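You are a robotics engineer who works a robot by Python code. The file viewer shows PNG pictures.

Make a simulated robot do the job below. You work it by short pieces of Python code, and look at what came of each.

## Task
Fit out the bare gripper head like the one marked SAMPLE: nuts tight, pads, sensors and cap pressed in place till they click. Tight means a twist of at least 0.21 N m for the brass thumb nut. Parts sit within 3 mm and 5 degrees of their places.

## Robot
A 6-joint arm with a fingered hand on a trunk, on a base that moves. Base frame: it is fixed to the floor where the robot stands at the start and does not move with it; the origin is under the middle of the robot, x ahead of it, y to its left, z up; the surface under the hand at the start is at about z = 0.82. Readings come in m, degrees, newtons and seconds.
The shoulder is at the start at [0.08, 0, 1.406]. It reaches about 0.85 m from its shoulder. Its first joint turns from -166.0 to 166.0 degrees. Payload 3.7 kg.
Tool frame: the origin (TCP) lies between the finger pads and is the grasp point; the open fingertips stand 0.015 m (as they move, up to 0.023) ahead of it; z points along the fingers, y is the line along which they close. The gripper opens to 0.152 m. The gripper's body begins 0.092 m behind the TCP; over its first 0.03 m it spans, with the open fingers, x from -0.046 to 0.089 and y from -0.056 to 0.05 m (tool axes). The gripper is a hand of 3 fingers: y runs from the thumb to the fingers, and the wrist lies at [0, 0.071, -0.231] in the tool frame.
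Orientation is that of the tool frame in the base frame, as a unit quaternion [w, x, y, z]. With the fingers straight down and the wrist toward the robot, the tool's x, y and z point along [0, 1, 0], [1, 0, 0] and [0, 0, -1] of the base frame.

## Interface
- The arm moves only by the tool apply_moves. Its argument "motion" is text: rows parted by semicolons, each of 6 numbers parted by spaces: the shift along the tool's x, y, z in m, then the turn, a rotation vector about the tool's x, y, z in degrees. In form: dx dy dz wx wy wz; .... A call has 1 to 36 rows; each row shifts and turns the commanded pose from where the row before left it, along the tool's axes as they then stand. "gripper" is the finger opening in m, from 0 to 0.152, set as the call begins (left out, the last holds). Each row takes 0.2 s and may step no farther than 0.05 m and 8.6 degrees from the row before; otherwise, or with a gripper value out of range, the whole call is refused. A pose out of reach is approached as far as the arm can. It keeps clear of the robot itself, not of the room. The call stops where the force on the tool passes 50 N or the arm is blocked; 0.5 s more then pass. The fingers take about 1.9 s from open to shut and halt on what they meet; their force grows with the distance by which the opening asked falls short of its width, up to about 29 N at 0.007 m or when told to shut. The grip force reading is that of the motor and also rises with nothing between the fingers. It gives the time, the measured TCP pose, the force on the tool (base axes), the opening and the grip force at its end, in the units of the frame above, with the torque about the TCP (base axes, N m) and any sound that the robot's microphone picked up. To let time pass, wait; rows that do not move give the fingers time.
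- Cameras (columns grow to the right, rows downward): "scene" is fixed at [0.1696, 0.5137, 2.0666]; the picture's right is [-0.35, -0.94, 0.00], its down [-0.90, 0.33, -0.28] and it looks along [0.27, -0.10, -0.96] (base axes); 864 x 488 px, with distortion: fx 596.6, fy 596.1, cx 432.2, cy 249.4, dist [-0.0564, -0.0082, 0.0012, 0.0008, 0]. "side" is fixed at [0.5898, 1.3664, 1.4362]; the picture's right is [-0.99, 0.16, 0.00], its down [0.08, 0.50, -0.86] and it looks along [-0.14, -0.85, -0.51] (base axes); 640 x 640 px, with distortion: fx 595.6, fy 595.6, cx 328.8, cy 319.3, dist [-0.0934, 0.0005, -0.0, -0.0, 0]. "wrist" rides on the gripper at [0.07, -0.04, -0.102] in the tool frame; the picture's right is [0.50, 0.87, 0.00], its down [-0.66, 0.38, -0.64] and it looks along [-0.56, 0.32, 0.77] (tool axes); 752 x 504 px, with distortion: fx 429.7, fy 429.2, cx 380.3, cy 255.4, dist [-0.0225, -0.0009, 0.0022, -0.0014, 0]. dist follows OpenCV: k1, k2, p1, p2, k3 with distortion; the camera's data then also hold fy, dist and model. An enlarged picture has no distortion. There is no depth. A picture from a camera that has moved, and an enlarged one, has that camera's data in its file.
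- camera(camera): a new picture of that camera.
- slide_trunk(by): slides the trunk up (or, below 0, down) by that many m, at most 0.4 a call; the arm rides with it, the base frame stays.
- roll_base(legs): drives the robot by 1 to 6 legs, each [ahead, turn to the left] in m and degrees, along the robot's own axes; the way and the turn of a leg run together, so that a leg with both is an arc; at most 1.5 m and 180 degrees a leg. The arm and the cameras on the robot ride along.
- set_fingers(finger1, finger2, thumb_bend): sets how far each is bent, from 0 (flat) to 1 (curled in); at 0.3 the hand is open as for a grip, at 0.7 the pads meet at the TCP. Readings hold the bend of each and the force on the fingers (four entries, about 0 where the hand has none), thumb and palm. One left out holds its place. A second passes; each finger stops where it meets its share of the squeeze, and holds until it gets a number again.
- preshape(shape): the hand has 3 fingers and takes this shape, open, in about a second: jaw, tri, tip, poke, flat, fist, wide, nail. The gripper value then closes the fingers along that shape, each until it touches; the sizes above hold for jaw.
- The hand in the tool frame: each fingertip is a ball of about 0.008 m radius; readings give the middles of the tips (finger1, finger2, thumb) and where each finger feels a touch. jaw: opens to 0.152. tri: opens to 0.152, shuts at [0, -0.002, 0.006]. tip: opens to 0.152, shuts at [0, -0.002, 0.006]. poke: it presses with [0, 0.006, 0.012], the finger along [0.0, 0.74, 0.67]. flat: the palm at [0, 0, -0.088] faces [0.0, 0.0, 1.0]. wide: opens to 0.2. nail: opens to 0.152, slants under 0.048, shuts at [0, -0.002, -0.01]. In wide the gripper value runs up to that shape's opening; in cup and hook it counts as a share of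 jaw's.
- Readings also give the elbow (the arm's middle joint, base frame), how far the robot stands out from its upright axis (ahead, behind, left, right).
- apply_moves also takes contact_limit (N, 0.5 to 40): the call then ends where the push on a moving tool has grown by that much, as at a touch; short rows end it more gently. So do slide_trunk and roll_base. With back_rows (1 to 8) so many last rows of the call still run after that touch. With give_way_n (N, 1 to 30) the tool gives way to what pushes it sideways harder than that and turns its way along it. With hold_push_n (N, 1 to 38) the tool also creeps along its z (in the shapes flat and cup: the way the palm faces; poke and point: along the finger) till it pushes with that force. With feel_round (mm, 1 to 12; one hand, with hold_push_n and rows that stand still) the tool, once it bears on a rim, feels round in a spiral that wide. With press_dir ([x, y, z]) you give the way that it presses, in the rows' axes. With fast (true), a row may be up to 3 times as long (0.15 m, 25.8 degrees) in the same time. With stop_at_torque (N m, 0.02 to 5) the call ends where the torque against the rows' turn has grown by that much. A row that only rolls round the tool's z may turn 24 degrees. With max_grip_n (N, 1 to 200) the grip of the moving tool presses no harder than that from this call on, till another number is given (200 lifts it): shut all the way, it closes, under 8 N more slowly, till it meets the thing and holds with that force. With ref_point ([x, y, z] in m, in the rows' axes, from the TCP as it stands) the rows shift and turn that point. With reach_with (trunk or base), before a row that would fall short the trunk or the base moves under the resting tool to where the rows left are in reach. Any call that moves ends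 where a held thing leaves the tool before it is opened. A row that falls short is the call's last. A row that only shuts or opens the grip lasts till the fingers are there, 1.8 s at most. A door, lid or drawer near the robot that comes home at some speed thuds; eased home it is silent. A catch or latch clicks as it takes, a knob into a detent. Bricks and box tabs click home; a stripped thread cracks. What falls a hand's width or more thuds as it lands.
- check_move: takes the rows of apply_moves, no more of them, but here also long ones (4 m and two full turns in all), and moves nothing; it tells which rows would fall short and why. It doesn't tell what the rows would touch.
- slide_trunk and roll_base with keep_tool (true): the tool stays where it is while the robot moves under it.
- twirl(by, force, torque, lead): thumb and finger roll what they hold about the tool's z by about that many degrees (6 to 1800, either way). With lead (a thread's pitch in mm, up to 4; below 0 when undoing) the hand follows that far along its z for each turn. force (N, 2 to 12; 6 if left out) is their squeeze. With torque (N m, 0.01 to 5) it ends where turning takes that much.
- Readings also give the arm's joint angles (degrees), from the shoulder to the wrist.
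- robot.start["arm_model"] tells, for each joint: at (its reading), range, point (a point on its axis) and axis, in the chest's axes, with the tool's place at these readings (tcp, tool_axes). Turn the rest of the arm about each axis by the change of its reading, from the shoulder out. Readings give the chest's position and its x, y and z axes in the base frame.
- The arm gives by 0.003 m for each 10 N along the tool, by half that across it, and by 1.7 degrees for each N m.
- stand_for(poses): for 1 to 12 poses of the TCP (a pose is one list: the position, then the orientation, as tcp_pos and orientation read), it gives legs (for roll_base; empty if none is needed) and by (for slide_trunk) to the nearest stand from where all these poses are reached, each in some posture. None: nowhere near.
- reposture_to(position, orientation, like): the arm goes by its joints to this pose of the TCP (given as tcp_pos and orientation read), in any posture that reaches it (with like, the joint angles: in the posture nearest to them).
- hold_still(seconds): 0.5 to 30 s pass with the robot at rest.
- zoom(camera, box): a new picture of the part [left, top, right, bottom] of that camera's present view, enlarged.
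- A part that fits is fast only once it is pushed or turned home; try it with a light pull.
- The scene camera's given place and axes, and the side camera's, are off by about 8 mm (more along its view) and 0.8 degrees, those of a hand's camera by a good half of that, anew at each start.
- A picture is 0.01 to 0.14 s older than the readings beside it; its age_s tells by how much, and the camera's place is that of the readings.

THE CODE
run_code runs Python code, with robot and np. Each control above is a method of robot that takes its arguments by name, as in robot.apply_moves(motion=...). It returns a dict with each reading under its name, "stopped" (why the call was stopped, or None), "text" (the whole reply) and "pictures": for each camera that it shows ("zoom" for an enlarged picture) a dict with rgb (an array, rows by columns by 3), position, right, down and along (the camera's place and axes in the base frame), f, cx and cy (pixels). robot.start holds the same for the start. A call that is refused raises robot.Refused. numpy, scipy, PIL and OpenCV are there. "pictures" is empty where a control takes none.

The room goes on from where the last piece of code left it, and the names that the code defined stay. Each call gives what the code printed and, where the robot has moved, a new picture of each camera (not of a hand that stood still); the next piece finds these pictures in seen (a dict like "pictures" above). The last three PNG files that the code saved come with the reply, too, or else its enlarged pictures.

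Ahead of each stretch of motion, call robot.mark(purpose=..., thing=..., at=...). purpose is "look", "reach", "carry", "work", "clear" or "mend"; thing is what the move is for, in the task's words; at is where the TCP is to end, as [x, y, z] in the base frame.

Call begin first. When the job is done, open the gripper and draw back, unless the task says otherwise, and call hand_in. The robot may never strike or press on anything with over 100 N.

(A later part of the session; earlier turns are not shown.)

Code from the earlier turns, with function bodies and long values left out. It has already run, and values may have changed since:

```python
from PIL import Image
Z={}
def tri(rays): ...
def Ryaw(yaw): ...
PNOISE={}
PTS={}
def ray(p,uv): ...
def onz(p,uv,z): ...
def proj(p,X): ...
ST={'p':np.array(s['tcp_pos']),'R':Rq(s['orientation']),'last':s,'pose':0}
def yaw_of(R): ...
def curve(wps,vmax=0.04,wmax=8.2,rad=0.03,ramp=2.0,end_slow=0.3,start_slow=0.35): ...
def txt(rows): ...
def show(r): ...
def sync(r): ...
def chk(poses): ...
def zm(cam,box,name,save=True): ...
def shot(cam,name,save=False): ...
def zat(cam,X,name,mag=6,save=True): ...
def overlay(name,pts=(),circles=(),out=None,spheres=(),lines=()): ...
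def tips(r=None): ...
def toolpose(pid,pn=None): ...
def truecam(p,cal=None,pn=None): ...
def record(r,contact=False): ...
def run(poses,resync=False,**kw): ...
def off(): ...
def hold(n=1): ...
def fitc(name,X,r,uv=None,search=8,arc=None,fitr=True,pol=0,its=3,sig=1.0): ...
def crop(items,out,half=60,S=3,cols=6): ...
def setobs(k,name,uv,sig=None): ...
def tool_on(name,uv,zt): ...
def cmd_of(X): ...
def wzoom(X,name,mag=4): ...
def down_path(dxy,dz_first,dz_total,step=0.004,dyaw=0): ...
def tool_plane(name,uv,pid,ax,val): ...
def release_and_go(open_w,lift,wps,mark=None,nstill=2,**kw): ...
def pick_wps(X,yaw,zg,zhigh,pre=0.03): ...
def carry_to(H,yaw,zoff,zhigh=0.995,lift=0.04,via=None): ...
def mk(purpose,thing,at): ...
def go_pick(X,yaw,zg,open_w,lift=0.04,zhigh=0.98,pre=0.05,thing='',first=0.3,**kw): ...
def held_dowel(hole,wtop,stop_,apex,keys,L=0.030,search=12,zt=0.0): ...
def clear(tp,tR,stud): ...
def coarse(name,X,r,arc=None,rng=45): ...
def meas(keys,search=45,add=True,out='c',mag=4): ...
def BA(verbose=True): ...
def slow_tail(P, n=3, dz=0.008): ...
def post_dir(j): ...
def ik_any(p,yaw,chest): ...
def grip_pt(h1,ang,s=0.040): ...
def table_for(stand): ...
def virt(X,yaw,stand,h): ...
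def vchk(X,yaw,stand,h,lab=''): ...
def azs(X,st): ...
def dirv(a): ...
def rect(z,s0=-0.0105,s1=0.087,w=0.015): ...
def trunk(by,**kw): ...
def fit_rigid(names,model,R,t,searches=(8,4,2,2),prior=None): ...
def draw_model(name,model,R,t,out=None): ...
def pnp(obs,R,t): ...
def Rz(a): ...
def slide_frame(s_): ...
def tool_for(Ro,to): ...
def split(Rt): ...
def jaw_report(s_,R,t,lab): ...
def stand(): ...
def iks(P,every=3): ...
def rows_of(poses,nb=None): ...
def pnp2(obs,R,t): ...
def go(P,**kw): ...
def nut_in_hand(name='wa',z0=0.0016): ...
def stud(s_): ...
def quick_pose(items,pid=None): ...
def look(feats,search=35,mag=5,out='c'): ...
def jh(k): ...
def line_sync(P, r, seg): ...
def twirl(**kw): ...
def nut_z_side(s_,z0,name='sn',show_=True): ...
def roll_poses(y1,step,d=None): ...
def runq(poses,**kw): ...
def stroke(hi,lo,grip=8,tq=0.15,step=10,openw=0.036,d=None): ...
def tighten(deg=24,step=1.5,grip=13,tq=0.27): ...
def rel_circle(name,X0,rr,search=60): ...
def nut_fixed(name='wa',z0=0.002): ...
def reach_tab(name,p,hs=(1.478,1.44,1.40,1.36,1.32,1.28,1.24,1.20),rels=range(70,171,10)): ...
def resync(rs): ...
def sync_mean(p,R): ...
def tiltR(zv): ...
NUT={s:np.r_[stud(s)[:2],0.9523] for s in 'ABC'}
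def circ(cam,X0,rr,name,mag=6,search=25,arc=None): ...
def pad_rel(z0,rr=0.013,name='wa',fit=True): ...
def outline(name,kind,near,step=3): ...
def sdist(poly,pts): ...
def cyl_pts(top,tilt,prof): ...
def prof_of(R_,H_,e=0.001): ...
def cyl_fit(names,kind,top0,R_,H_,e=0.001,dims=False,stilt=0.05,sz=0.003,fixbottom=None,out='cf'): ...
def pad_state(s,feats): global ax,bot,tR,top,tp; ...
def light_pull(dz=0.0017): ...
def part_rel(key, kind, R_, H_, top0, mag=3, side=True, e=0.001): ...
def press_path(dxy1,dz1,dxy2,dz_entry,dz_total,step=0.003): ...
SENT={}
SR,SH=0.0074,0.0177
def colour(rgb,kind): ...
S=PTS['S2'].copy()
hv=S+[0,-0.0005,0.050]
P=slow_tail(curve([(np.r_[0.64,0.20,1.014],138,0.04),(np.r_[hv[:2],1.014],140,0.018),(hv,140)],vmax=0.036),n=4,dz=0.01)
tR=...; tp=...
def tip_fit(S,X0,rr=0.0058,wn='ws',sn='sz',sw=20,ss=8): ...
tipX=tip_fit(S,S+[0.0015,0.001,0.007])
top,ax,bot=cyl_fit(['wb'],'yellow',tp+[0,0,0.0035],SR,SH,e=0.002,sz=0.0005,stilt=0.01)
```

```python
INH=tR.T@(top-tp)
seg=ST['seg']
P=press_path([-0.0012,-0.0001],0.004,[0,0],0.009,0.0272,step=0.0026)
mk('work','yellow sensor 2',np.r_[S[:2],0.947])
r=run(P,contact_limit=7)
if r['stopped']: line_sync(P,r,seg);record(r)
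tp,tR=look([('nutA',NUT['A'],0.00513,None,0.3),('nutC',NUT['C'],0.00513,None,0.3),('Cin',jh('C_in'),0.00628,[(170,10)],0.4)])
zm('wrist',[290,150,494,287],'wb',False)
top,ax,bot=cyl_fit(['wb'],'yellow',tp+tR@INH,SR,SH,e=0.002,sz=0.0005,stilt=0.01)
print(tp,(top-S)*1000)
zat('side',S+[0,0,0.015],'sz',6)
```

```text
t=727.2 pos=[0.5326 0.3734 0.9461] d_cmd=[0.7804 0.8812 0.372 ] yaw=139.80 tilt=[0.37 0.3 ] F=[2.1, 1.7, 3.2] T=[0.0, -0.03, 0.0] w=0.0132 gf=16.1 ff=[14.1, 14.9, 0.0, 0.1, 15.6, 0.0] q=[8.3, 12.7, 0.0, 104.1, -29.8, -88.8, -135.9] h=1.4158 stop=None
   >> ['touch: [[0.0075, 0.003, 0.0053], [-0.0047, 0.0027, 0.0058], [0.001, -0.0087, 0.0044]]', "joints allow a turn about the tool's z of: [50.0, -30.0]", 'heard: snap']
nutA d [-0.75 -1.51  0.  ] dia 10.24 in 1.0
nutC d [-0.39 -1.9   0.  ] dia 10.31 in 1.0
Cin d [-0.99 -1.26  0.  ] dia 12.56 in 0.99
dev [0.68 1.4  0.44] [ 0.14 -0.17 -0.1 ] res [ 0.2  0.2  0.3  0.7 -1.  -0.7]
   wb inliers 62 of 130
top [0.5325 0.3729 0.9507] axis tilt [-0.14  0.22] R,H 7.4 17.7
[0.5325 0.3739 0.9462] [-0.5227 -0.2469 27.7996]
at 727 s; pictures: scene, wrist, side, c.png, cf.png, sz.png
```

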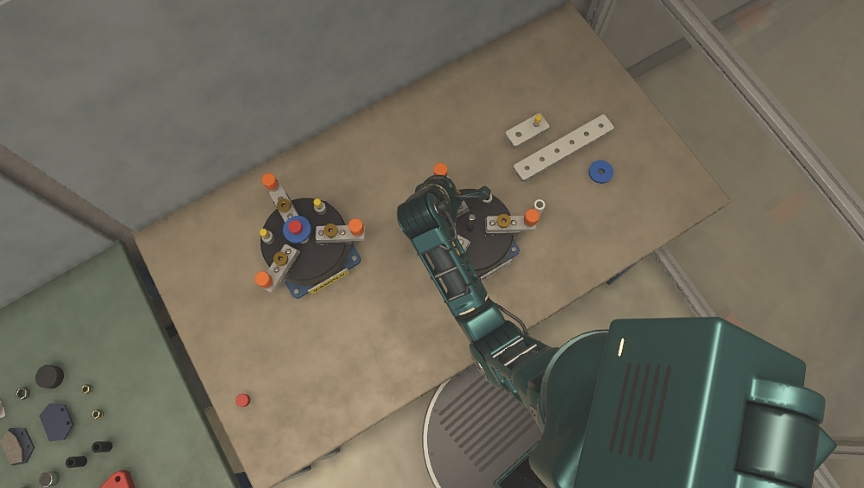

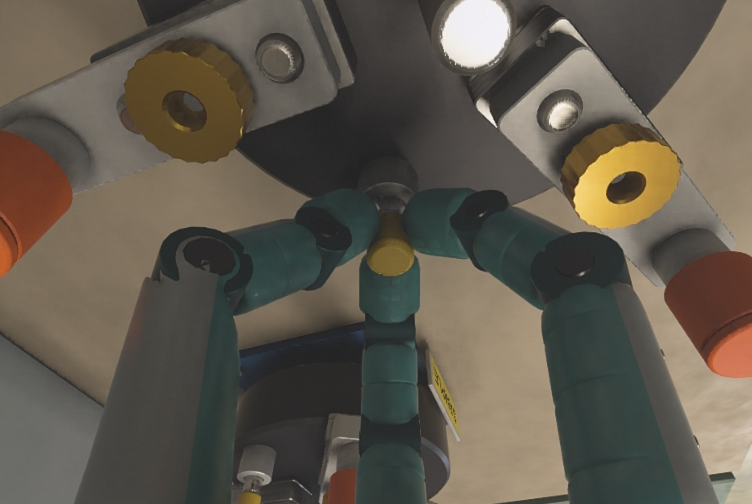

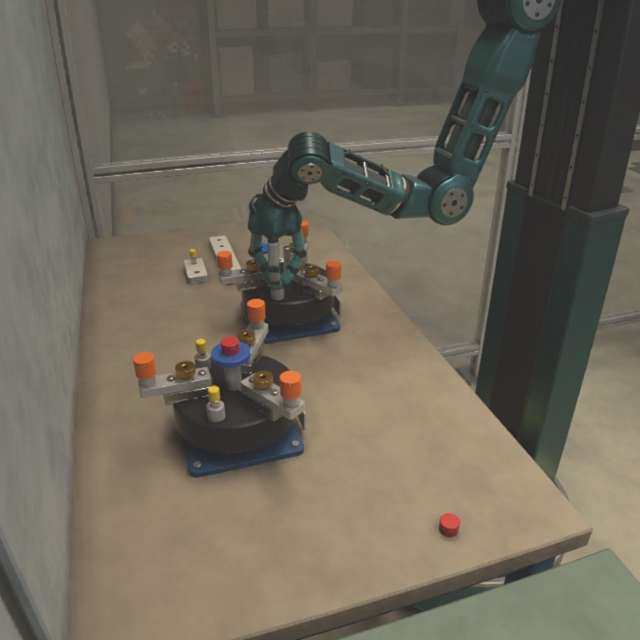

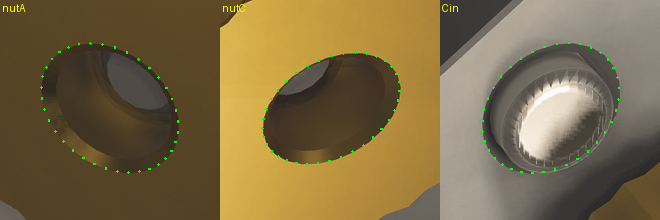

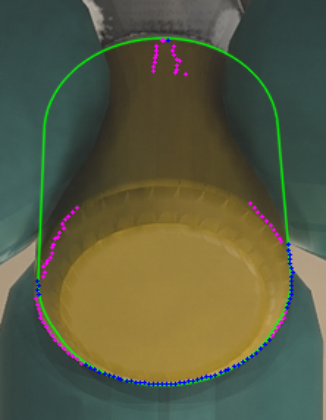

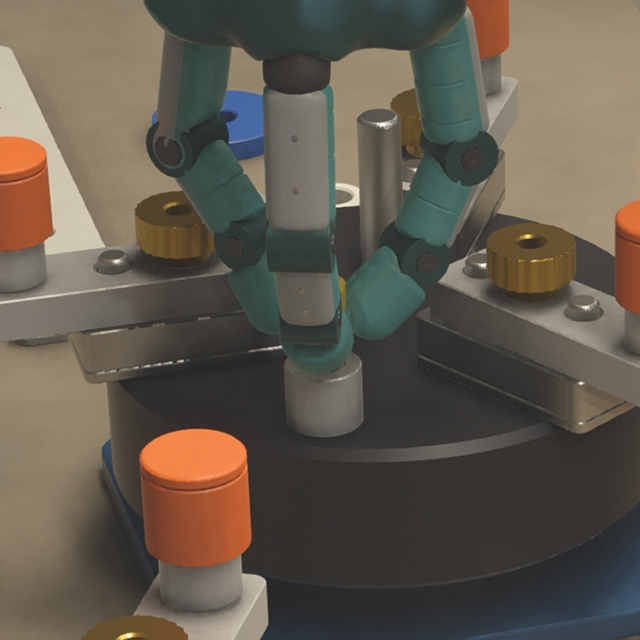

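```python
r=light_pull(0.0033)
sn=np.r_[SENT['sen1'][:2],0.8717];hv=sn+[0,0,0.030];drop=0.22;p0=ST['p'].copy()
P=hold(2)+curve([(np.r_[p0[:2],1.012],ST['yaw'],0.02),(np.r_[0.60,0.25,1.06],137,0.06),(hv+[0,0,drop],135)],vmax=0.04)
print(len(P));chk(P);iks(P,2)
c=stand();print(ik_any(sn+[0,0,-0.003],135,(c[0],c[1],c[2]-drop,c[3])))
```

```text
t=728.7 pos=[0.5333 0.3728 0.9474] d_cmd=[ 1.4804  0.2812 -1.628 ] yaw=139.90 tilt=[0.16 0.2 ] F=[0.7, 1.4, -3.2] T=[0.02, 0.0, 0.03] w=0.0132 gf=15.8 ff=[13.1, 12.9, 0.1, 0.0, 13.4, 0.0] q=[8.4, 12.8, 0.0, 104.2, -29.7, -89.0, -136.0] h=1.415 stop=None
   >> ['mean force: [1.24, 1.82, -3.2]', 'touch: [[0.0062, 0.0035, 0.0051], [-0.0044, 0.0022, 0.0062], [0.0004, -0.009, 0.0053]]', "joints allow a turn about the tool's z of: [50.0, -30.0]"]
mean force [1.24, 1.82, -3.2]
16
16 rows; every row is in reach
fingertips at the last pose, as now bent (base frame): [[0.696, 0.049, 1.116], [0.711, 0.063, 1.116], [0.718, 0.041, 1.117]]
[0.5318 0.3725 0.949 ] 140.0 [   8.4   12.6    0.   105.   -29.8  -89.6 -136.8] 0.0
[0.5318 0.3725 0.9619] 140.0 [   8.4   13.4    0.   106.9  -29.8  -91.9 -138.1] 0.0
[0.5395 0.3588 1.0172] 139.7 [  10.7   18.5    0.   112.4  -29.4 -100.5 -144.8] 0.0
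[0.5734 0.2979 1.0412] 138.2 [  20.1   25.2    0.   107.3  -25.1  -99.1 -150.8] 0.0
[0.6074 0.2364 1.0637] 137.0 [  28.    32.9    0.    98.6  -21.2  -96.2 -155. ] 0.0
[0.6417 0.1742 1.0835] 136.2 [  34.6   41.5    0.    86.   -17.7  -91.  -158. ] 0.0
[0.6761 0.1119 1.1028] 135.6 [  40.    51.9    0.    68.4  -14.9  -82.9 -159.7] 0.0
[0.7044 0.0604 1.1188] 135.1 [  43.7   63.8    0.    45.6  -13.6  -71.7 -159.9] 0.0
[0.7095 0.0511 1.1217] 135.0 [  44.3   66.9    0.    39.3  -13.5  -68.4 -159.6] 0.0
(array([  44.2775,   65.4901,    0.    ,   35.1601,  -14.0918,  -63.0729, -158.1247]), np.float64(5.507114215365761e-13), np.float64(162.33799874154164))
at 729 s; pictures: scene, wrist, side
```

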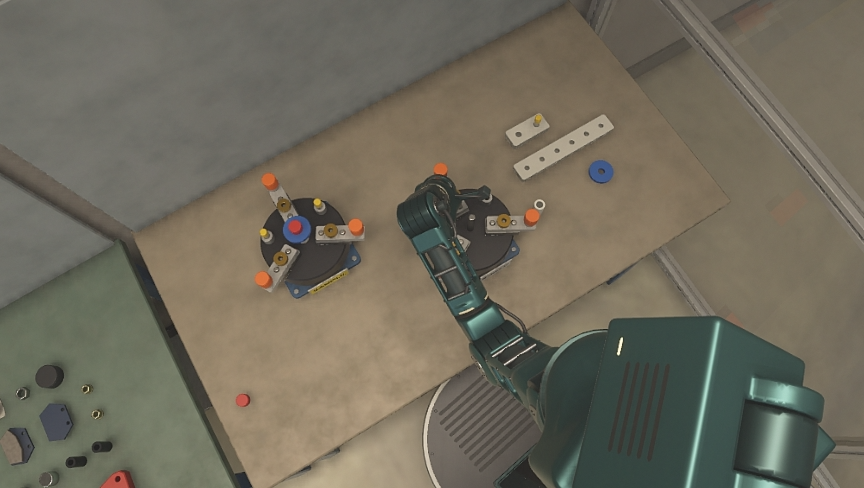

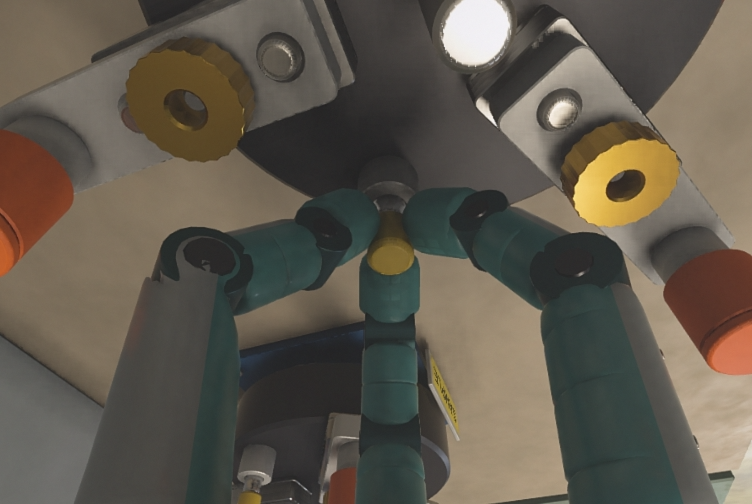

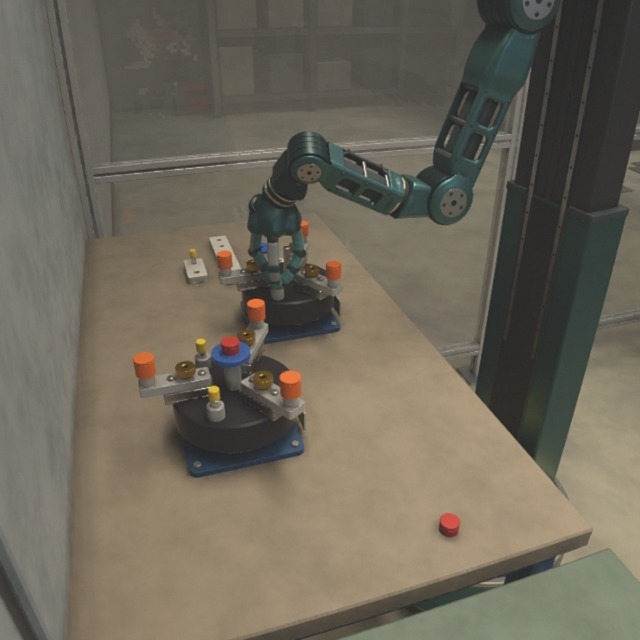

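```python
P=hold(3)+curve([(np.r_[p0[:2],1.008],ST['yaw'],0.02),(np.r_[0.60,0.25,1.055],137,0.06),(hv+[0,0,drop],135)],vmax=0.04)
mk('reach','yellow sensor 1',hv)
r=go(P,gripper=0.028)
r=trunk(-drop);print(r['elbow'])
rel=part_rel('sen1','yellow',SR,SH,sn,mag=4,e=0.002)
zat('side',PTS['S2']+[0,0,0.02],'a1',6,False);zat('scene',PTS['S2']+[0,0,0.02],'a2',6,False)
cyl_fit(['a1','a2'],'yellow',PTS['S2']+[0,0,0.0286],SR,SH,e=0.002,stilt=0.05,out='cal')
```

```text
t=734.0 pos=[0.7074 0.0506 1.1227] d_cmd=[-2.1474 -0.4956  1.    ] yaw=135.13 tilt=[0.21 0.09] F=[-0.7, 0.4, 0.7] T=[0.03, 0.02, 0.02] w=0.0292 gf=0.1 ff=[0.1, 0.0, 0.0, 0.0, 0.1, 0.0] q=[44.4, 66.6, 0.0, 40.2, -13.1, -68.8, -159.7] h=1.4153 stop=None
   >> ["joints allow a turn about the tool's z of: [20.0, -10.0]"]
t=737.4 pos=[0.7061 0.0513 0.9027] d_cmd=[-3.4474  0.2044  0.5   ] yaw=134.56 tilt=[0.36 0.02] F=[-0.2, 0.3, -0.5] T=[-0.02, 0.03, 0.0] w=0.0292 gf=0.1 ff=[0.0, 0.0, 0.1, 0.1, 0.0, 0.1] q=[44.3, 66.3, 0.0, 40.7, -13.6, -69.1, -159.2] h=1.1958 stop=None
[0.4206, 0.2123, 1.0911]
   wb inliers 84 of 118
top [0.7126 0.0508 0.8701] axis tilt [-0. -0.] R,H 7.4 17.7
rel [  3.02  -0.28 -32.42]
   a1 inliers 63 of 64
   a2 inliers 48 of 48
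top [0.533  0.3731 0.9517] axis tilt [-0.03 -0.26] R,H 7.4 17.7
at 737 s; pictures: scene, wrist, side, cf.png, cal.png
```

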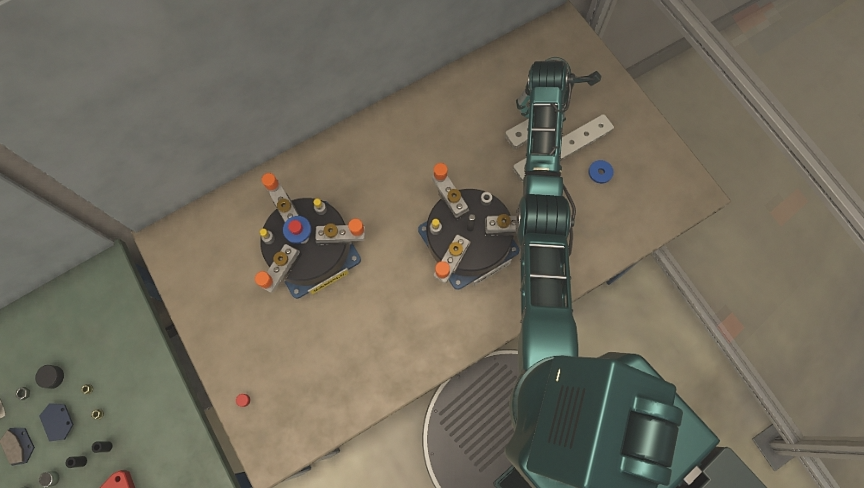

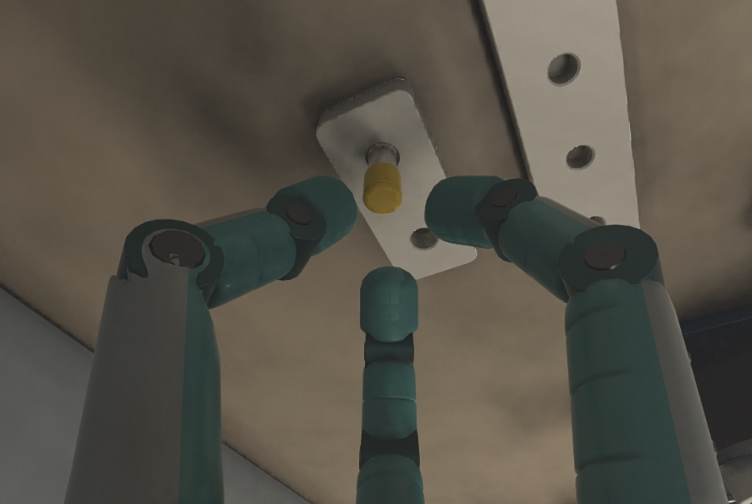

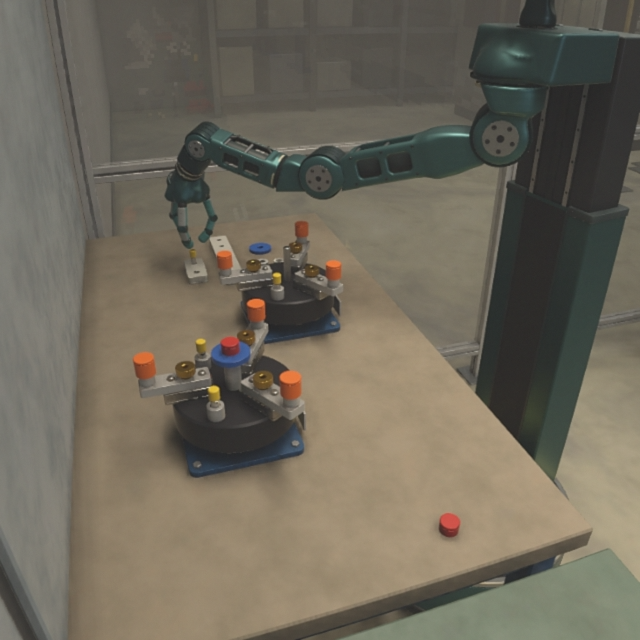

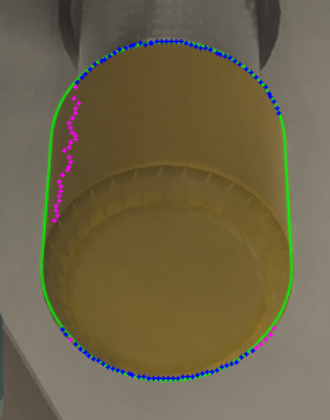

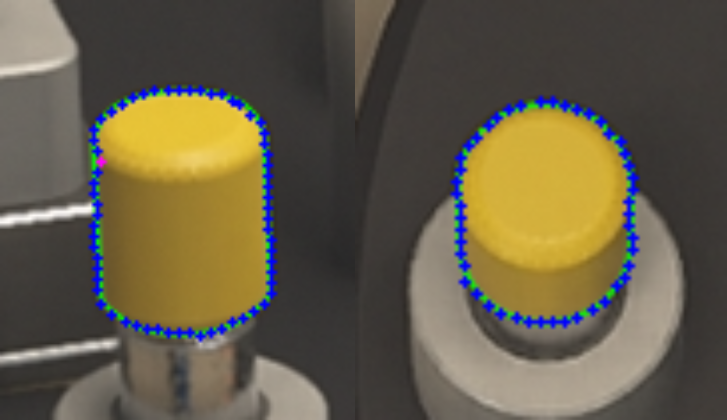

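```python
P=down_path([0.0028,-0.0005],0.012,0.0335,step=0.007)
r=go(P,contact_limit=4)
assert not r['stopped']
rel=part_rel('sen1','yellow',SR,SH,np.r_[ST['p'][:2],0.8717],mag=4,e=0.002)
assert np.linalg.norm(rel[:2])<0.003
p0=ST['p'].copy();dd=np.r_[rel[:2],0]
P=[(p0+dd*min(1,(i+1)/2),ST['yaw']) for i in range(7)]
r=run(P,gripper=0.0,max_grip_n=16)
zm('wrist',[290,150,494,287],'wb')
```

```text
t=739.1 pos=[0.7094 0.0505 0.8669] d_cmd=[-2.9474 -0.0956 -1.8   ] yaw=134.56 tilt=[0.36 0.02] F=[0.8, 0.2, 0.1] T=[-0.03, 0.05, 0.01] w=0.0292 gf=0.1 ff=[0.0, 0.0, 0.0, 0.0, 0.1, 0.0] q=[44.2, 66.0, 0.0, 33.7, -14.4, -62.1, -157.2] h=1.1957 stop=None
   >> ["joints allow a turn about the tool's z of: [10.0, -10.0]"]
   wb inliers 99 of 218
top [0.7127 0.0513 0.8704] axis tilt [-0.  0.] R,H 7.4 17.7
rel [0.37 0.75 2.92]
t=741.3 pos=[0.71   0.0512 0.8689] d_cmd=[-2.715  -0.1422  0.2   ] yaw=134.56 tilt=[0.36 0.02] F=[0.0, 0.2, -0.1] T=[-0.01, 0.02, 0.0] w=0.0107 gf=11.5 ff=[10.3, 10.9, 0.0, 0.0, 10.1, 0.0] q=[44.1, 66.1, 0.0, 33.6, -14.5, -62.0, -157.1] h=1.1957 stop=None
   >> ['mean force: [0.22, 0.18, -0.09]', 'touch: [[0.007, 0.0054, 0.0057], [-0.0052, 0.0041, 0.0063], [0.0002, -0.0068, 0.0057]]', "joints allow a turn about the tool's z of: [10.0, -10.0]"]
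at 741 s; pictures: scene, wrist, side, cf.png, wb.png
```

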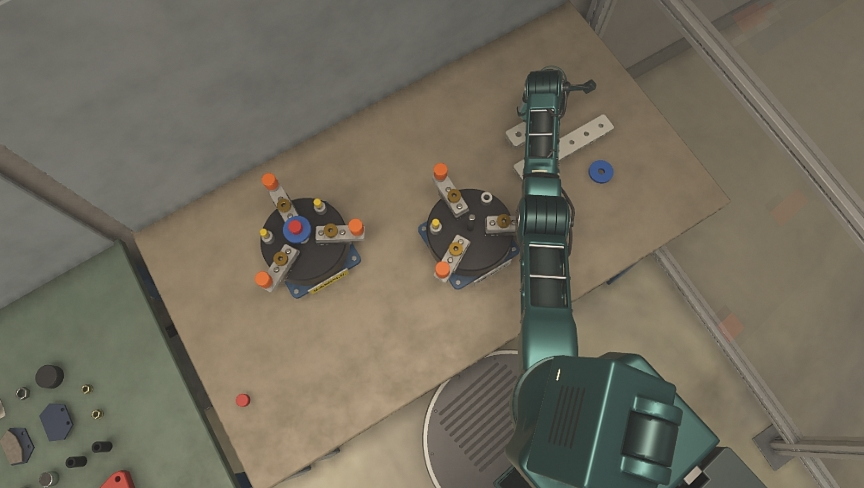

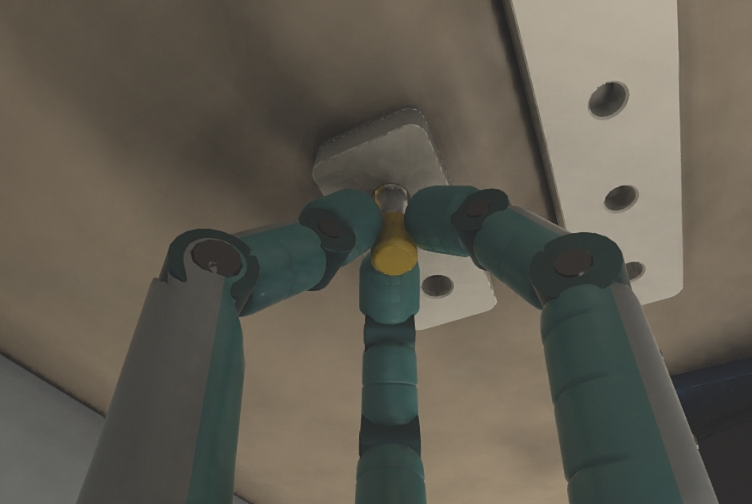

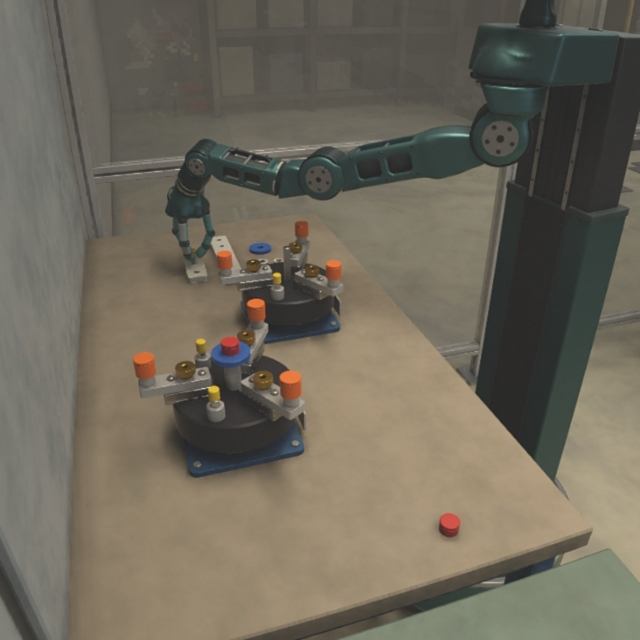

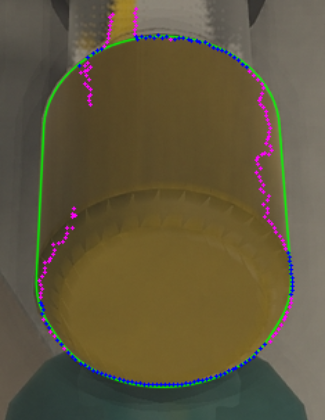

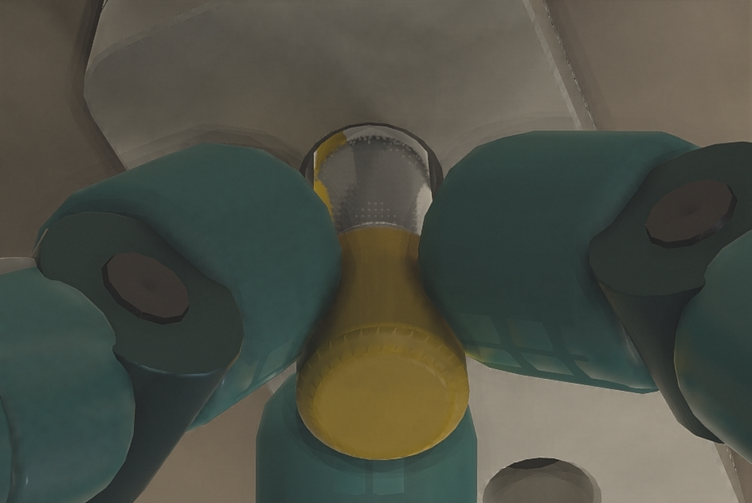

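```python
S=PTS['S1'].copy();hv=S+[0.001,-0.001,0.050]
mk('carry','yellow sensor 1',hv)
r=trunk(0.205)
P=slow_tail(curve([(np.r_[0.60,0.19,1.03],132,0.05),(np.r_[hv[:2],1.005],130,0.018),(hv,130)],vmax=0.036),n=4,dz=0.01)
print(len(P));chk(P)
r=go(P)
zm('wrist',[327,140,453,224],'ws');zat('side',S+[0,0,0.015],'sz',6)
zm('wrist',[290,150,494,287],'wb',False)
for k,X in [('nutA',NUT['A']),('nutB',NUT['B']),('post',PTS['post']),('S1',S),('spacer',PTS['spacer'])]:
    print(k,proj(dict(Z['wr1'],pose=ST['pose']),X))
```

```text
t=744.4 pos=[0.7097 0.0508 1.0731] d_cmd=[-3.015  -0.5422  2.    ] yaw=134.56 tilt=[0.36 0.02] F=[0.5, 0.6, -0.5] T=[0.02, -0.03, 0.03] w=0.0107 gf=11.4 ff=[10.4, 10.8, 0.0, 0.1, 10.1, 0.1] q=[44.1, 66.1, 0.0, 34.0, -14.4, -62.5, -157.2] h=1.3981 stop=None
   >> ['touch: [[0.0073, 0.0045, 0.0064], [-0.0051, 0.0039, 0.0055], [-0.0003, -0.0072, 0.0062]]']
14
14 rows; every row is in reach
fingertips at the last pose, as now bent (base frame): [[0.54, 0.248, 0.969], [0.558, 0.262, 0.969], [0.562, 0.24, 0.969]]
t=747.5 pos=[0.5531 0.2507 0.975 ] d_cmd=[-2.1048  1.389   2.0575] yaw=129.62 tilt=[ 0.04 -0.11] F=[-0.5, 0.3, -0.9] T=[0.03, 0.01, -0.03] w=0.0114 gf=16.3 ff=[14.5, 14.6, 0.1, 0.0, 13.9, 0.1] q=[25.9, 20.0, 0.0, 103.9, -26.4, -92.1, -145.0] h=1.3981 stop=None
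   >> ['touch: [[0.0067, 0.0035, 0.0049], [-0.0061, 0.004, 0.0061], [-0.0002, -0.0074, 0.0044]]', "joints allow a turn about the tool's z of: [50.0, -20.0]"]
nutA [400.3988 341.327 ]
nutB [592.8202 143.657 ]
post [558.064  334.4628]
S1 [391.9989 177.3923]
spacer [ 395.4191 -211.4074]
at 748 s; pictures: scene, wrist, side, ws.png, sz.png
```

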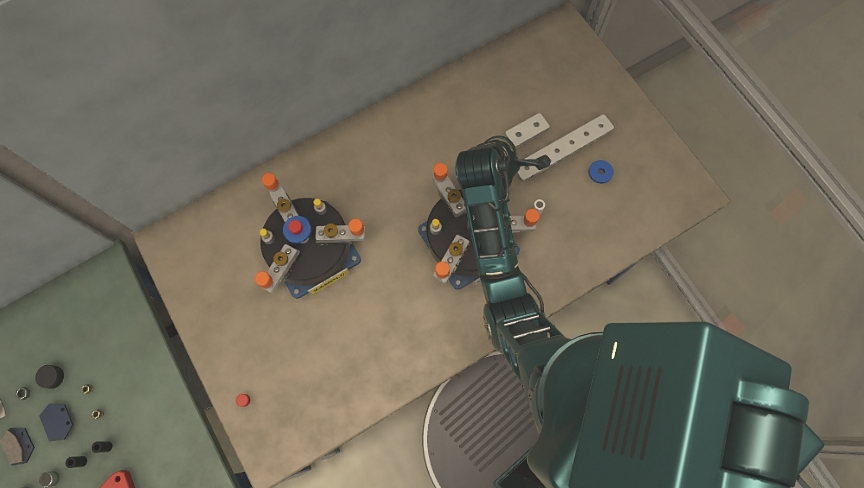

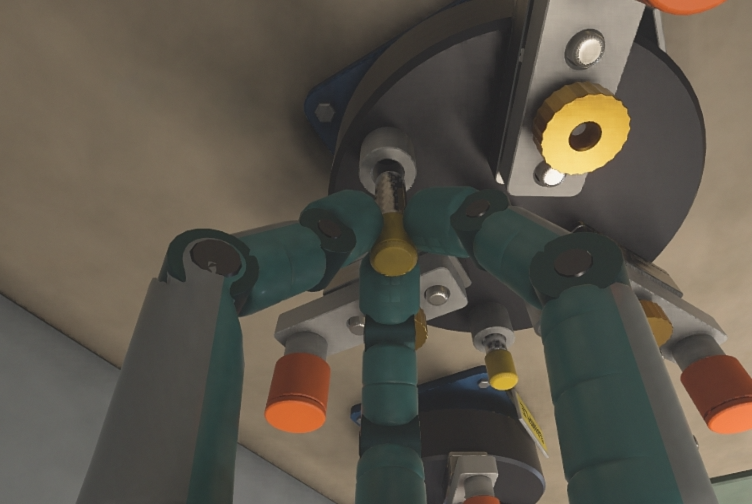

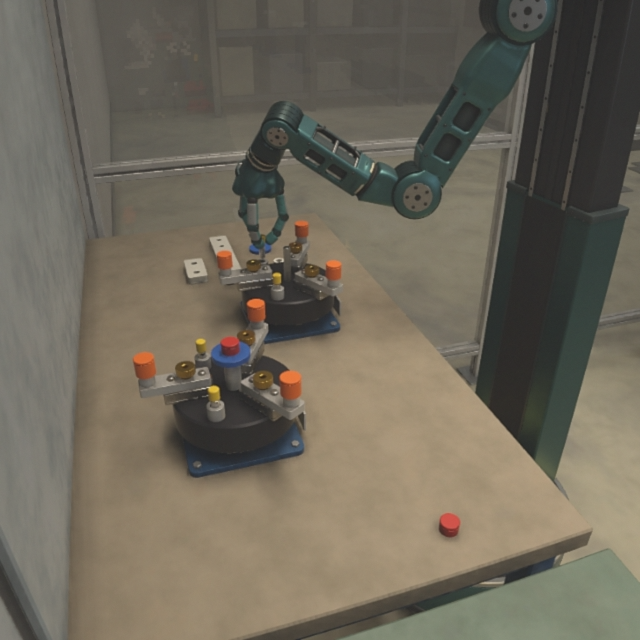

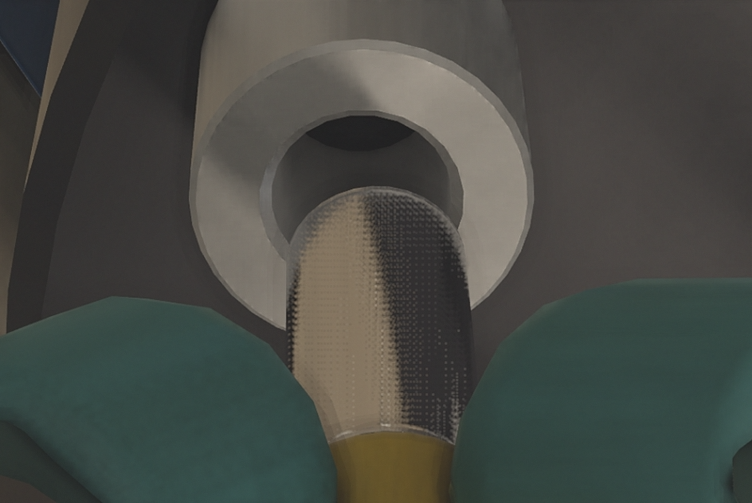

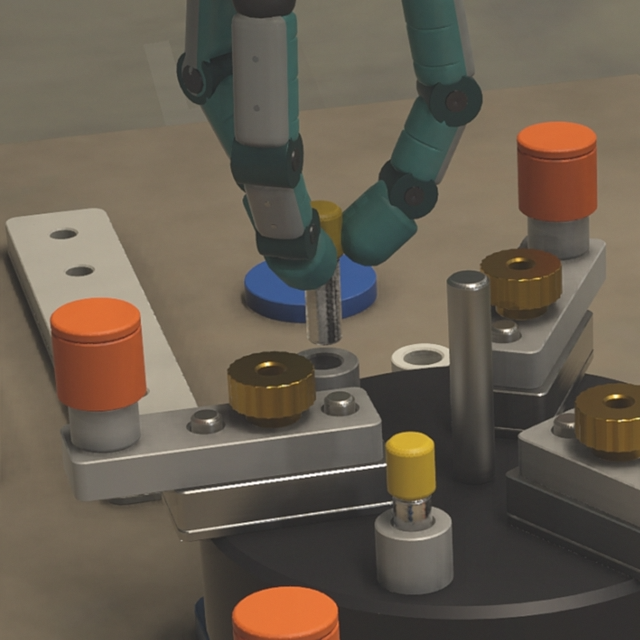

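```python
FS1=[('nutB',NUT['B'],0.00513,None,0.3),('S1',PTS['S1'],0.01147,[(150,30)],0.2),('Ain',jh('A_in'),0.00628,[(170,10)],0.5),('Bout',jh('B_out'),0.00628,None,0.4)]
PNOISE[ST['pose']]=np.r_[np.array(r['tcp_pos'])-ST['p'],0,0,0]
tp,tR=look(FS1);print(tp,np.degrees(tR[:2,2]))
tipX=tip_fit(S,S+[-0.001,0.0,0.009])
top,ax,bot=cyl_fit(['wb'],'yellow',tp+[0,0,0.0038],SR,SH,e=0.002,sz=0.0005,stilt=0.01)
print('head top - socket',(top-S)*1000,'len',np.linalg.norm(top-tipX),'lean',np.degrees((top-tipX)[:2]/0.046))
```

```text
nutB d [-0.54 -0.7   0.  ] dia 10.32 in 1.0
S1 d [-0.61  0.22  0.  ] dia 22.94 in 1.0
Ain d [-0.91  0.93  0.  ] dia 12.56 in 1.0
Bout d [-0.09 -0.32  0.  ] dia 12.58 in 0.92
dev [-1.52  1.29  2.02] [-0.09  0.01 -0.32] res [ 0.1  1.3 -0.2 -0.  -0.3 -0.9  0.8 -0.2]
[0.5537 0.2506 0.975 ] [-0.0126 -0.0874]
ws [-1.02 -0.14  9.  ] 0.87
sz [-0.84 -0.18  9.  ] 1.0
tip - socket [-0.93 -0.14  9.  ] [0.0001 0.0001]
socket in side view [0.53 0.44 0.  ]
   wb inliers 73 of 142
top [0.5528 0.2504 0.979 ] axis tilt [-0.16  0.26] R,H 7.4 17.7
head top - socket [-1.4437  0.1086 56.0968] len 0.04709885692517801 lean [-0.6435  0.3137]
at 748 s; pictures: c.png, c2.png, cf.png
```

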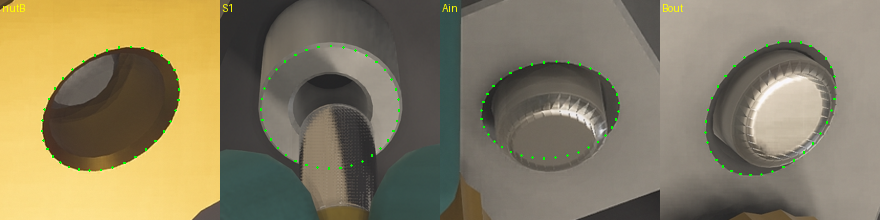

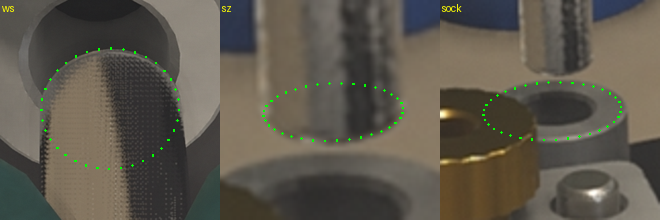

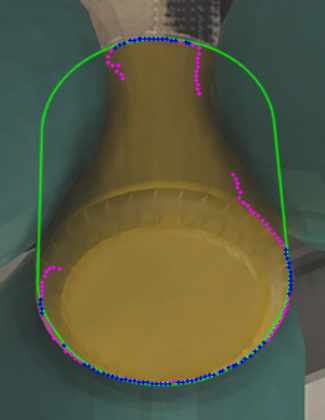

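```python
INH=tR.T@(top-tp)
seg=ST['seg']
P=press_path([0.0009,0.0001],0.005,[0.0003,-0.0001],0.011,0.0293,step=0.0026)
mk('work','yellow sensor 1',np.r_[S[:2],0.947])
r=run(P,contact_limit=7)
if r['stopped']: line_sync(P,r,seg);record(r)
if r.get('heard')=='snap' and not r['stopped']:
    r=light_pull(0.0033)
zat('side',S+[0,0,0.015],'sz',6)
```

```text
t=750.6 pos=[0.5554 0.2493 0.9473] d_cmd=[-1.0048 -0.011   3.6575] yaw=129.62 tilt=[ 0.15 -0.07] F=[-0.4, 2.5, 2.0] T=[0.03, 0.0, -0.02] w=0.0109 gf=15.6 ff=[12.9, 13.2, 0.0, 0.0, 11.6, 0.0] q=[26.1, 18.3, 0.0, 99.8, -26.3, -87.0, -142.6] h=1.3972 stop=None
   >> ['touch: [[0.0081, 0.0046, 0.0063], [-0.006, 0.0044, 0.006], [-0.0002, -0.007, 0.0055]]', "joints allow a turn about the tool's z of: [60.0, -30.0]", 'heard: snap']
t=751.8 pos=[0.5554 0.2498 0.9475] d_cmd=[-1.0048  0.489   0.5575] yaw=129.62 tilt=[ 0.04 -0.11] F=[-1.0, 1.0, -4.4] T=[0.01, 0.03, 0.0] w=0.0119 gf=15.6 ff=[14.6, 14.9, 0.1, 0.1, 12.8, 0.0] q=[25.9, 18.3, 0.0, 99.9, -26.4, -87.2, -142.6] h=1.3976 stop=None
   >> ['mean force: [0.11, 1.29, -3.84]', 'touch: [[0.0069, 0.0047, 0.0047], [-0.0061, 0.0036, 0.0056], [-0.0001, -0.0071, 0.0051]]', "joints allow a turn about the tool's z of: [50.0, -30.0]"]
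mean force [0.11, 1.29, -3.84]
at 752 s; pictures: scene, wrist, side, sz.png
```

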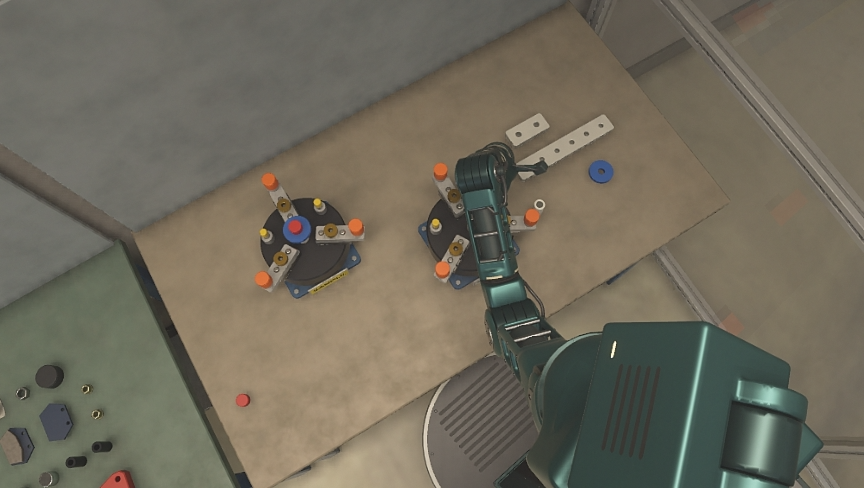

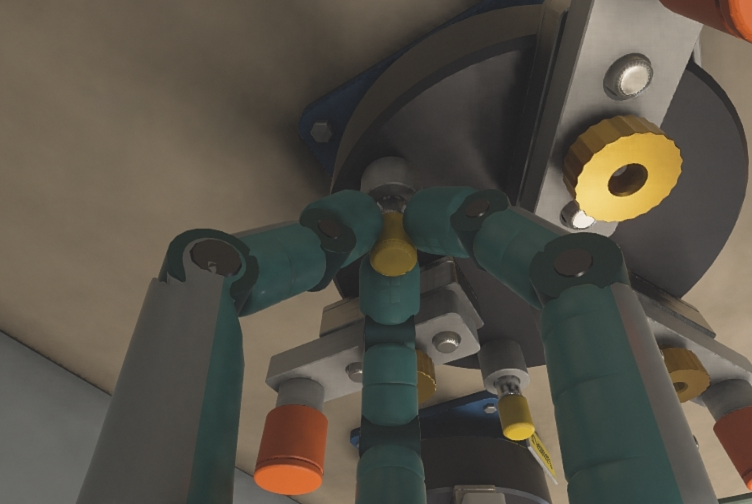

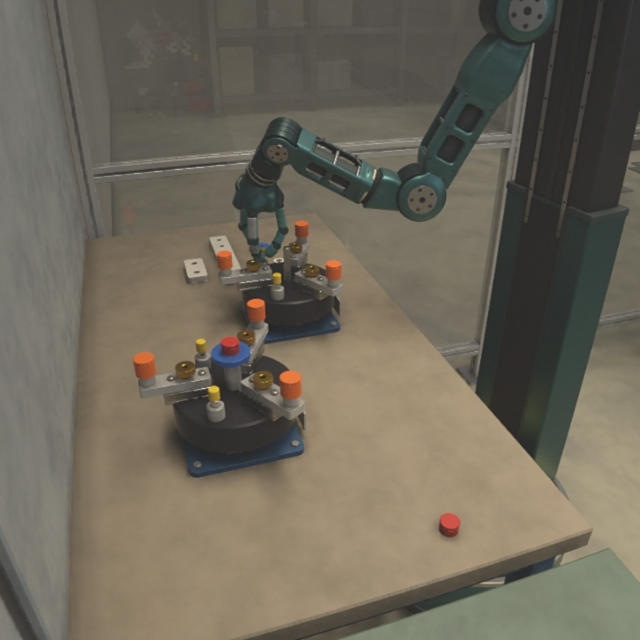

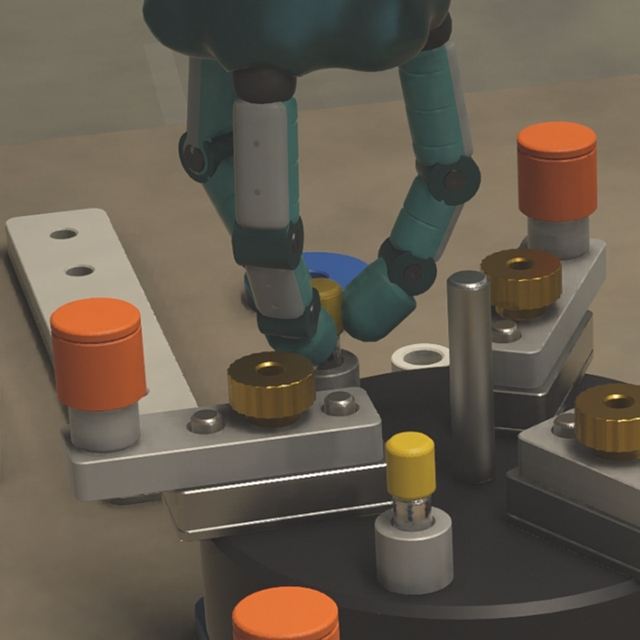

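```python
sp=PTS['spacer'].copy();hv=sp+[0.0015,-0.001,0.030];p0=ST['p'].copy()
P=hold(3)+slow_tail(curve([(np.r_[p0[:2],1.0],130,0.025),(np.r_[hv[0]+0.012,hv[1]+0.005,1.0],130,0.035),(hv+[0,0,0.03],130,0.02),(hv,130)],vmax=0.032))
print(len(P));chk(P);iks(P,2)
mk('reach','grey spacer',hv)
r=go(P,gripper=0.036)
PNOISE[ST['pose']]=np.r_[np.array(r['tcp_pos'])-ST['p'],0,0,0]
nm='spz';wzoom(sp,nm,5)
d,o=rel_circle(nm,sp,0.0083,search=60)
dz=sp[2]-r['tcp_pos'][2];print('at map height',(o+(d-o)*(dz-o[2])/(d-o)[2])*1000)
Image.fromarray(Z[nm]['rgb']).save('z.png')
zat('side',np.r_[0.49,0.165,0.97],'sz',5)
```

```text
15
15 rows; every row is in reach
fingertips at the last pose, as now bent (base frame): [[0.5, 0.135, 0.897], [0.517, 0.148, 0.896], [0.521, 0.128, 0.897]]
[0.5564 0.2493 0.9469] 130.0 [  26.1   18.5    0.    99.7  -26.   -86.9 -143. ] 0.0
[0.5564 0.2493 0.9469] 130.0 [  26.1   18.5    0.    99.7  -26.   -86.9 -143. ] 0.0
[0.5564 0.2492 0.9783] 130.0 [  26.1   20.6    0.   103.7  -26.   -92.4 -145.8] 0.0
[0.5436 0.2021 1.    ] 130.0 [  33.3   21.8    0.   107.1  -22.1  -94.3 -152.9] 0.0
[0.5267 0.1468 0.9882] 130.0 [  41.9   21.     0.   105.4  -17.   -89.7 -158.5] 0.0
[0.5158 0.1371 0.9297] 130.0 [  43.9   16.2    0.    99.2  -16.1  -78.6 -157. ] 0.0
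[0.5152 0.1368 0.9051] 130.0 [  44.    15.1    0.    95.4  -16.4  -73.8 -155.6] 0.0
[0.5152 0.1368 0.9007] 130.0 [  44.    14.9    0.    94.6  -16.5  -73.  -155.4] 0.0
t=756.3 pos=[0.5136 0.1373 0.9035] d_cmd=[-1.5599  0.4593  2.7956] yaw=129.62 tilt=[ 0.04 -0.11] F=[0.3, 0.2, 0.6] T=[-0.01, 0.0, 0.01] w=0.0373 gf=0.0 ff=[0.1, 0.0, 0.0, 0.1, 0.0, 0.0] q=[43.9, 14.7, 0.0, 95.3, -16.8, -73.4, -155.0] h=1.3976 stop=None
   >> ["joints allow a turn about the tool's z of: [90.0, -10.0]"]
spz rel (size) [  0.4    2.   -34.07] dia 16.45 rms 0.23 in 0.99
at map height [  0.1529   1.2182 -32.7956]
at 756 s; pictures: scene, wrist, side, z.png, sz.png
```

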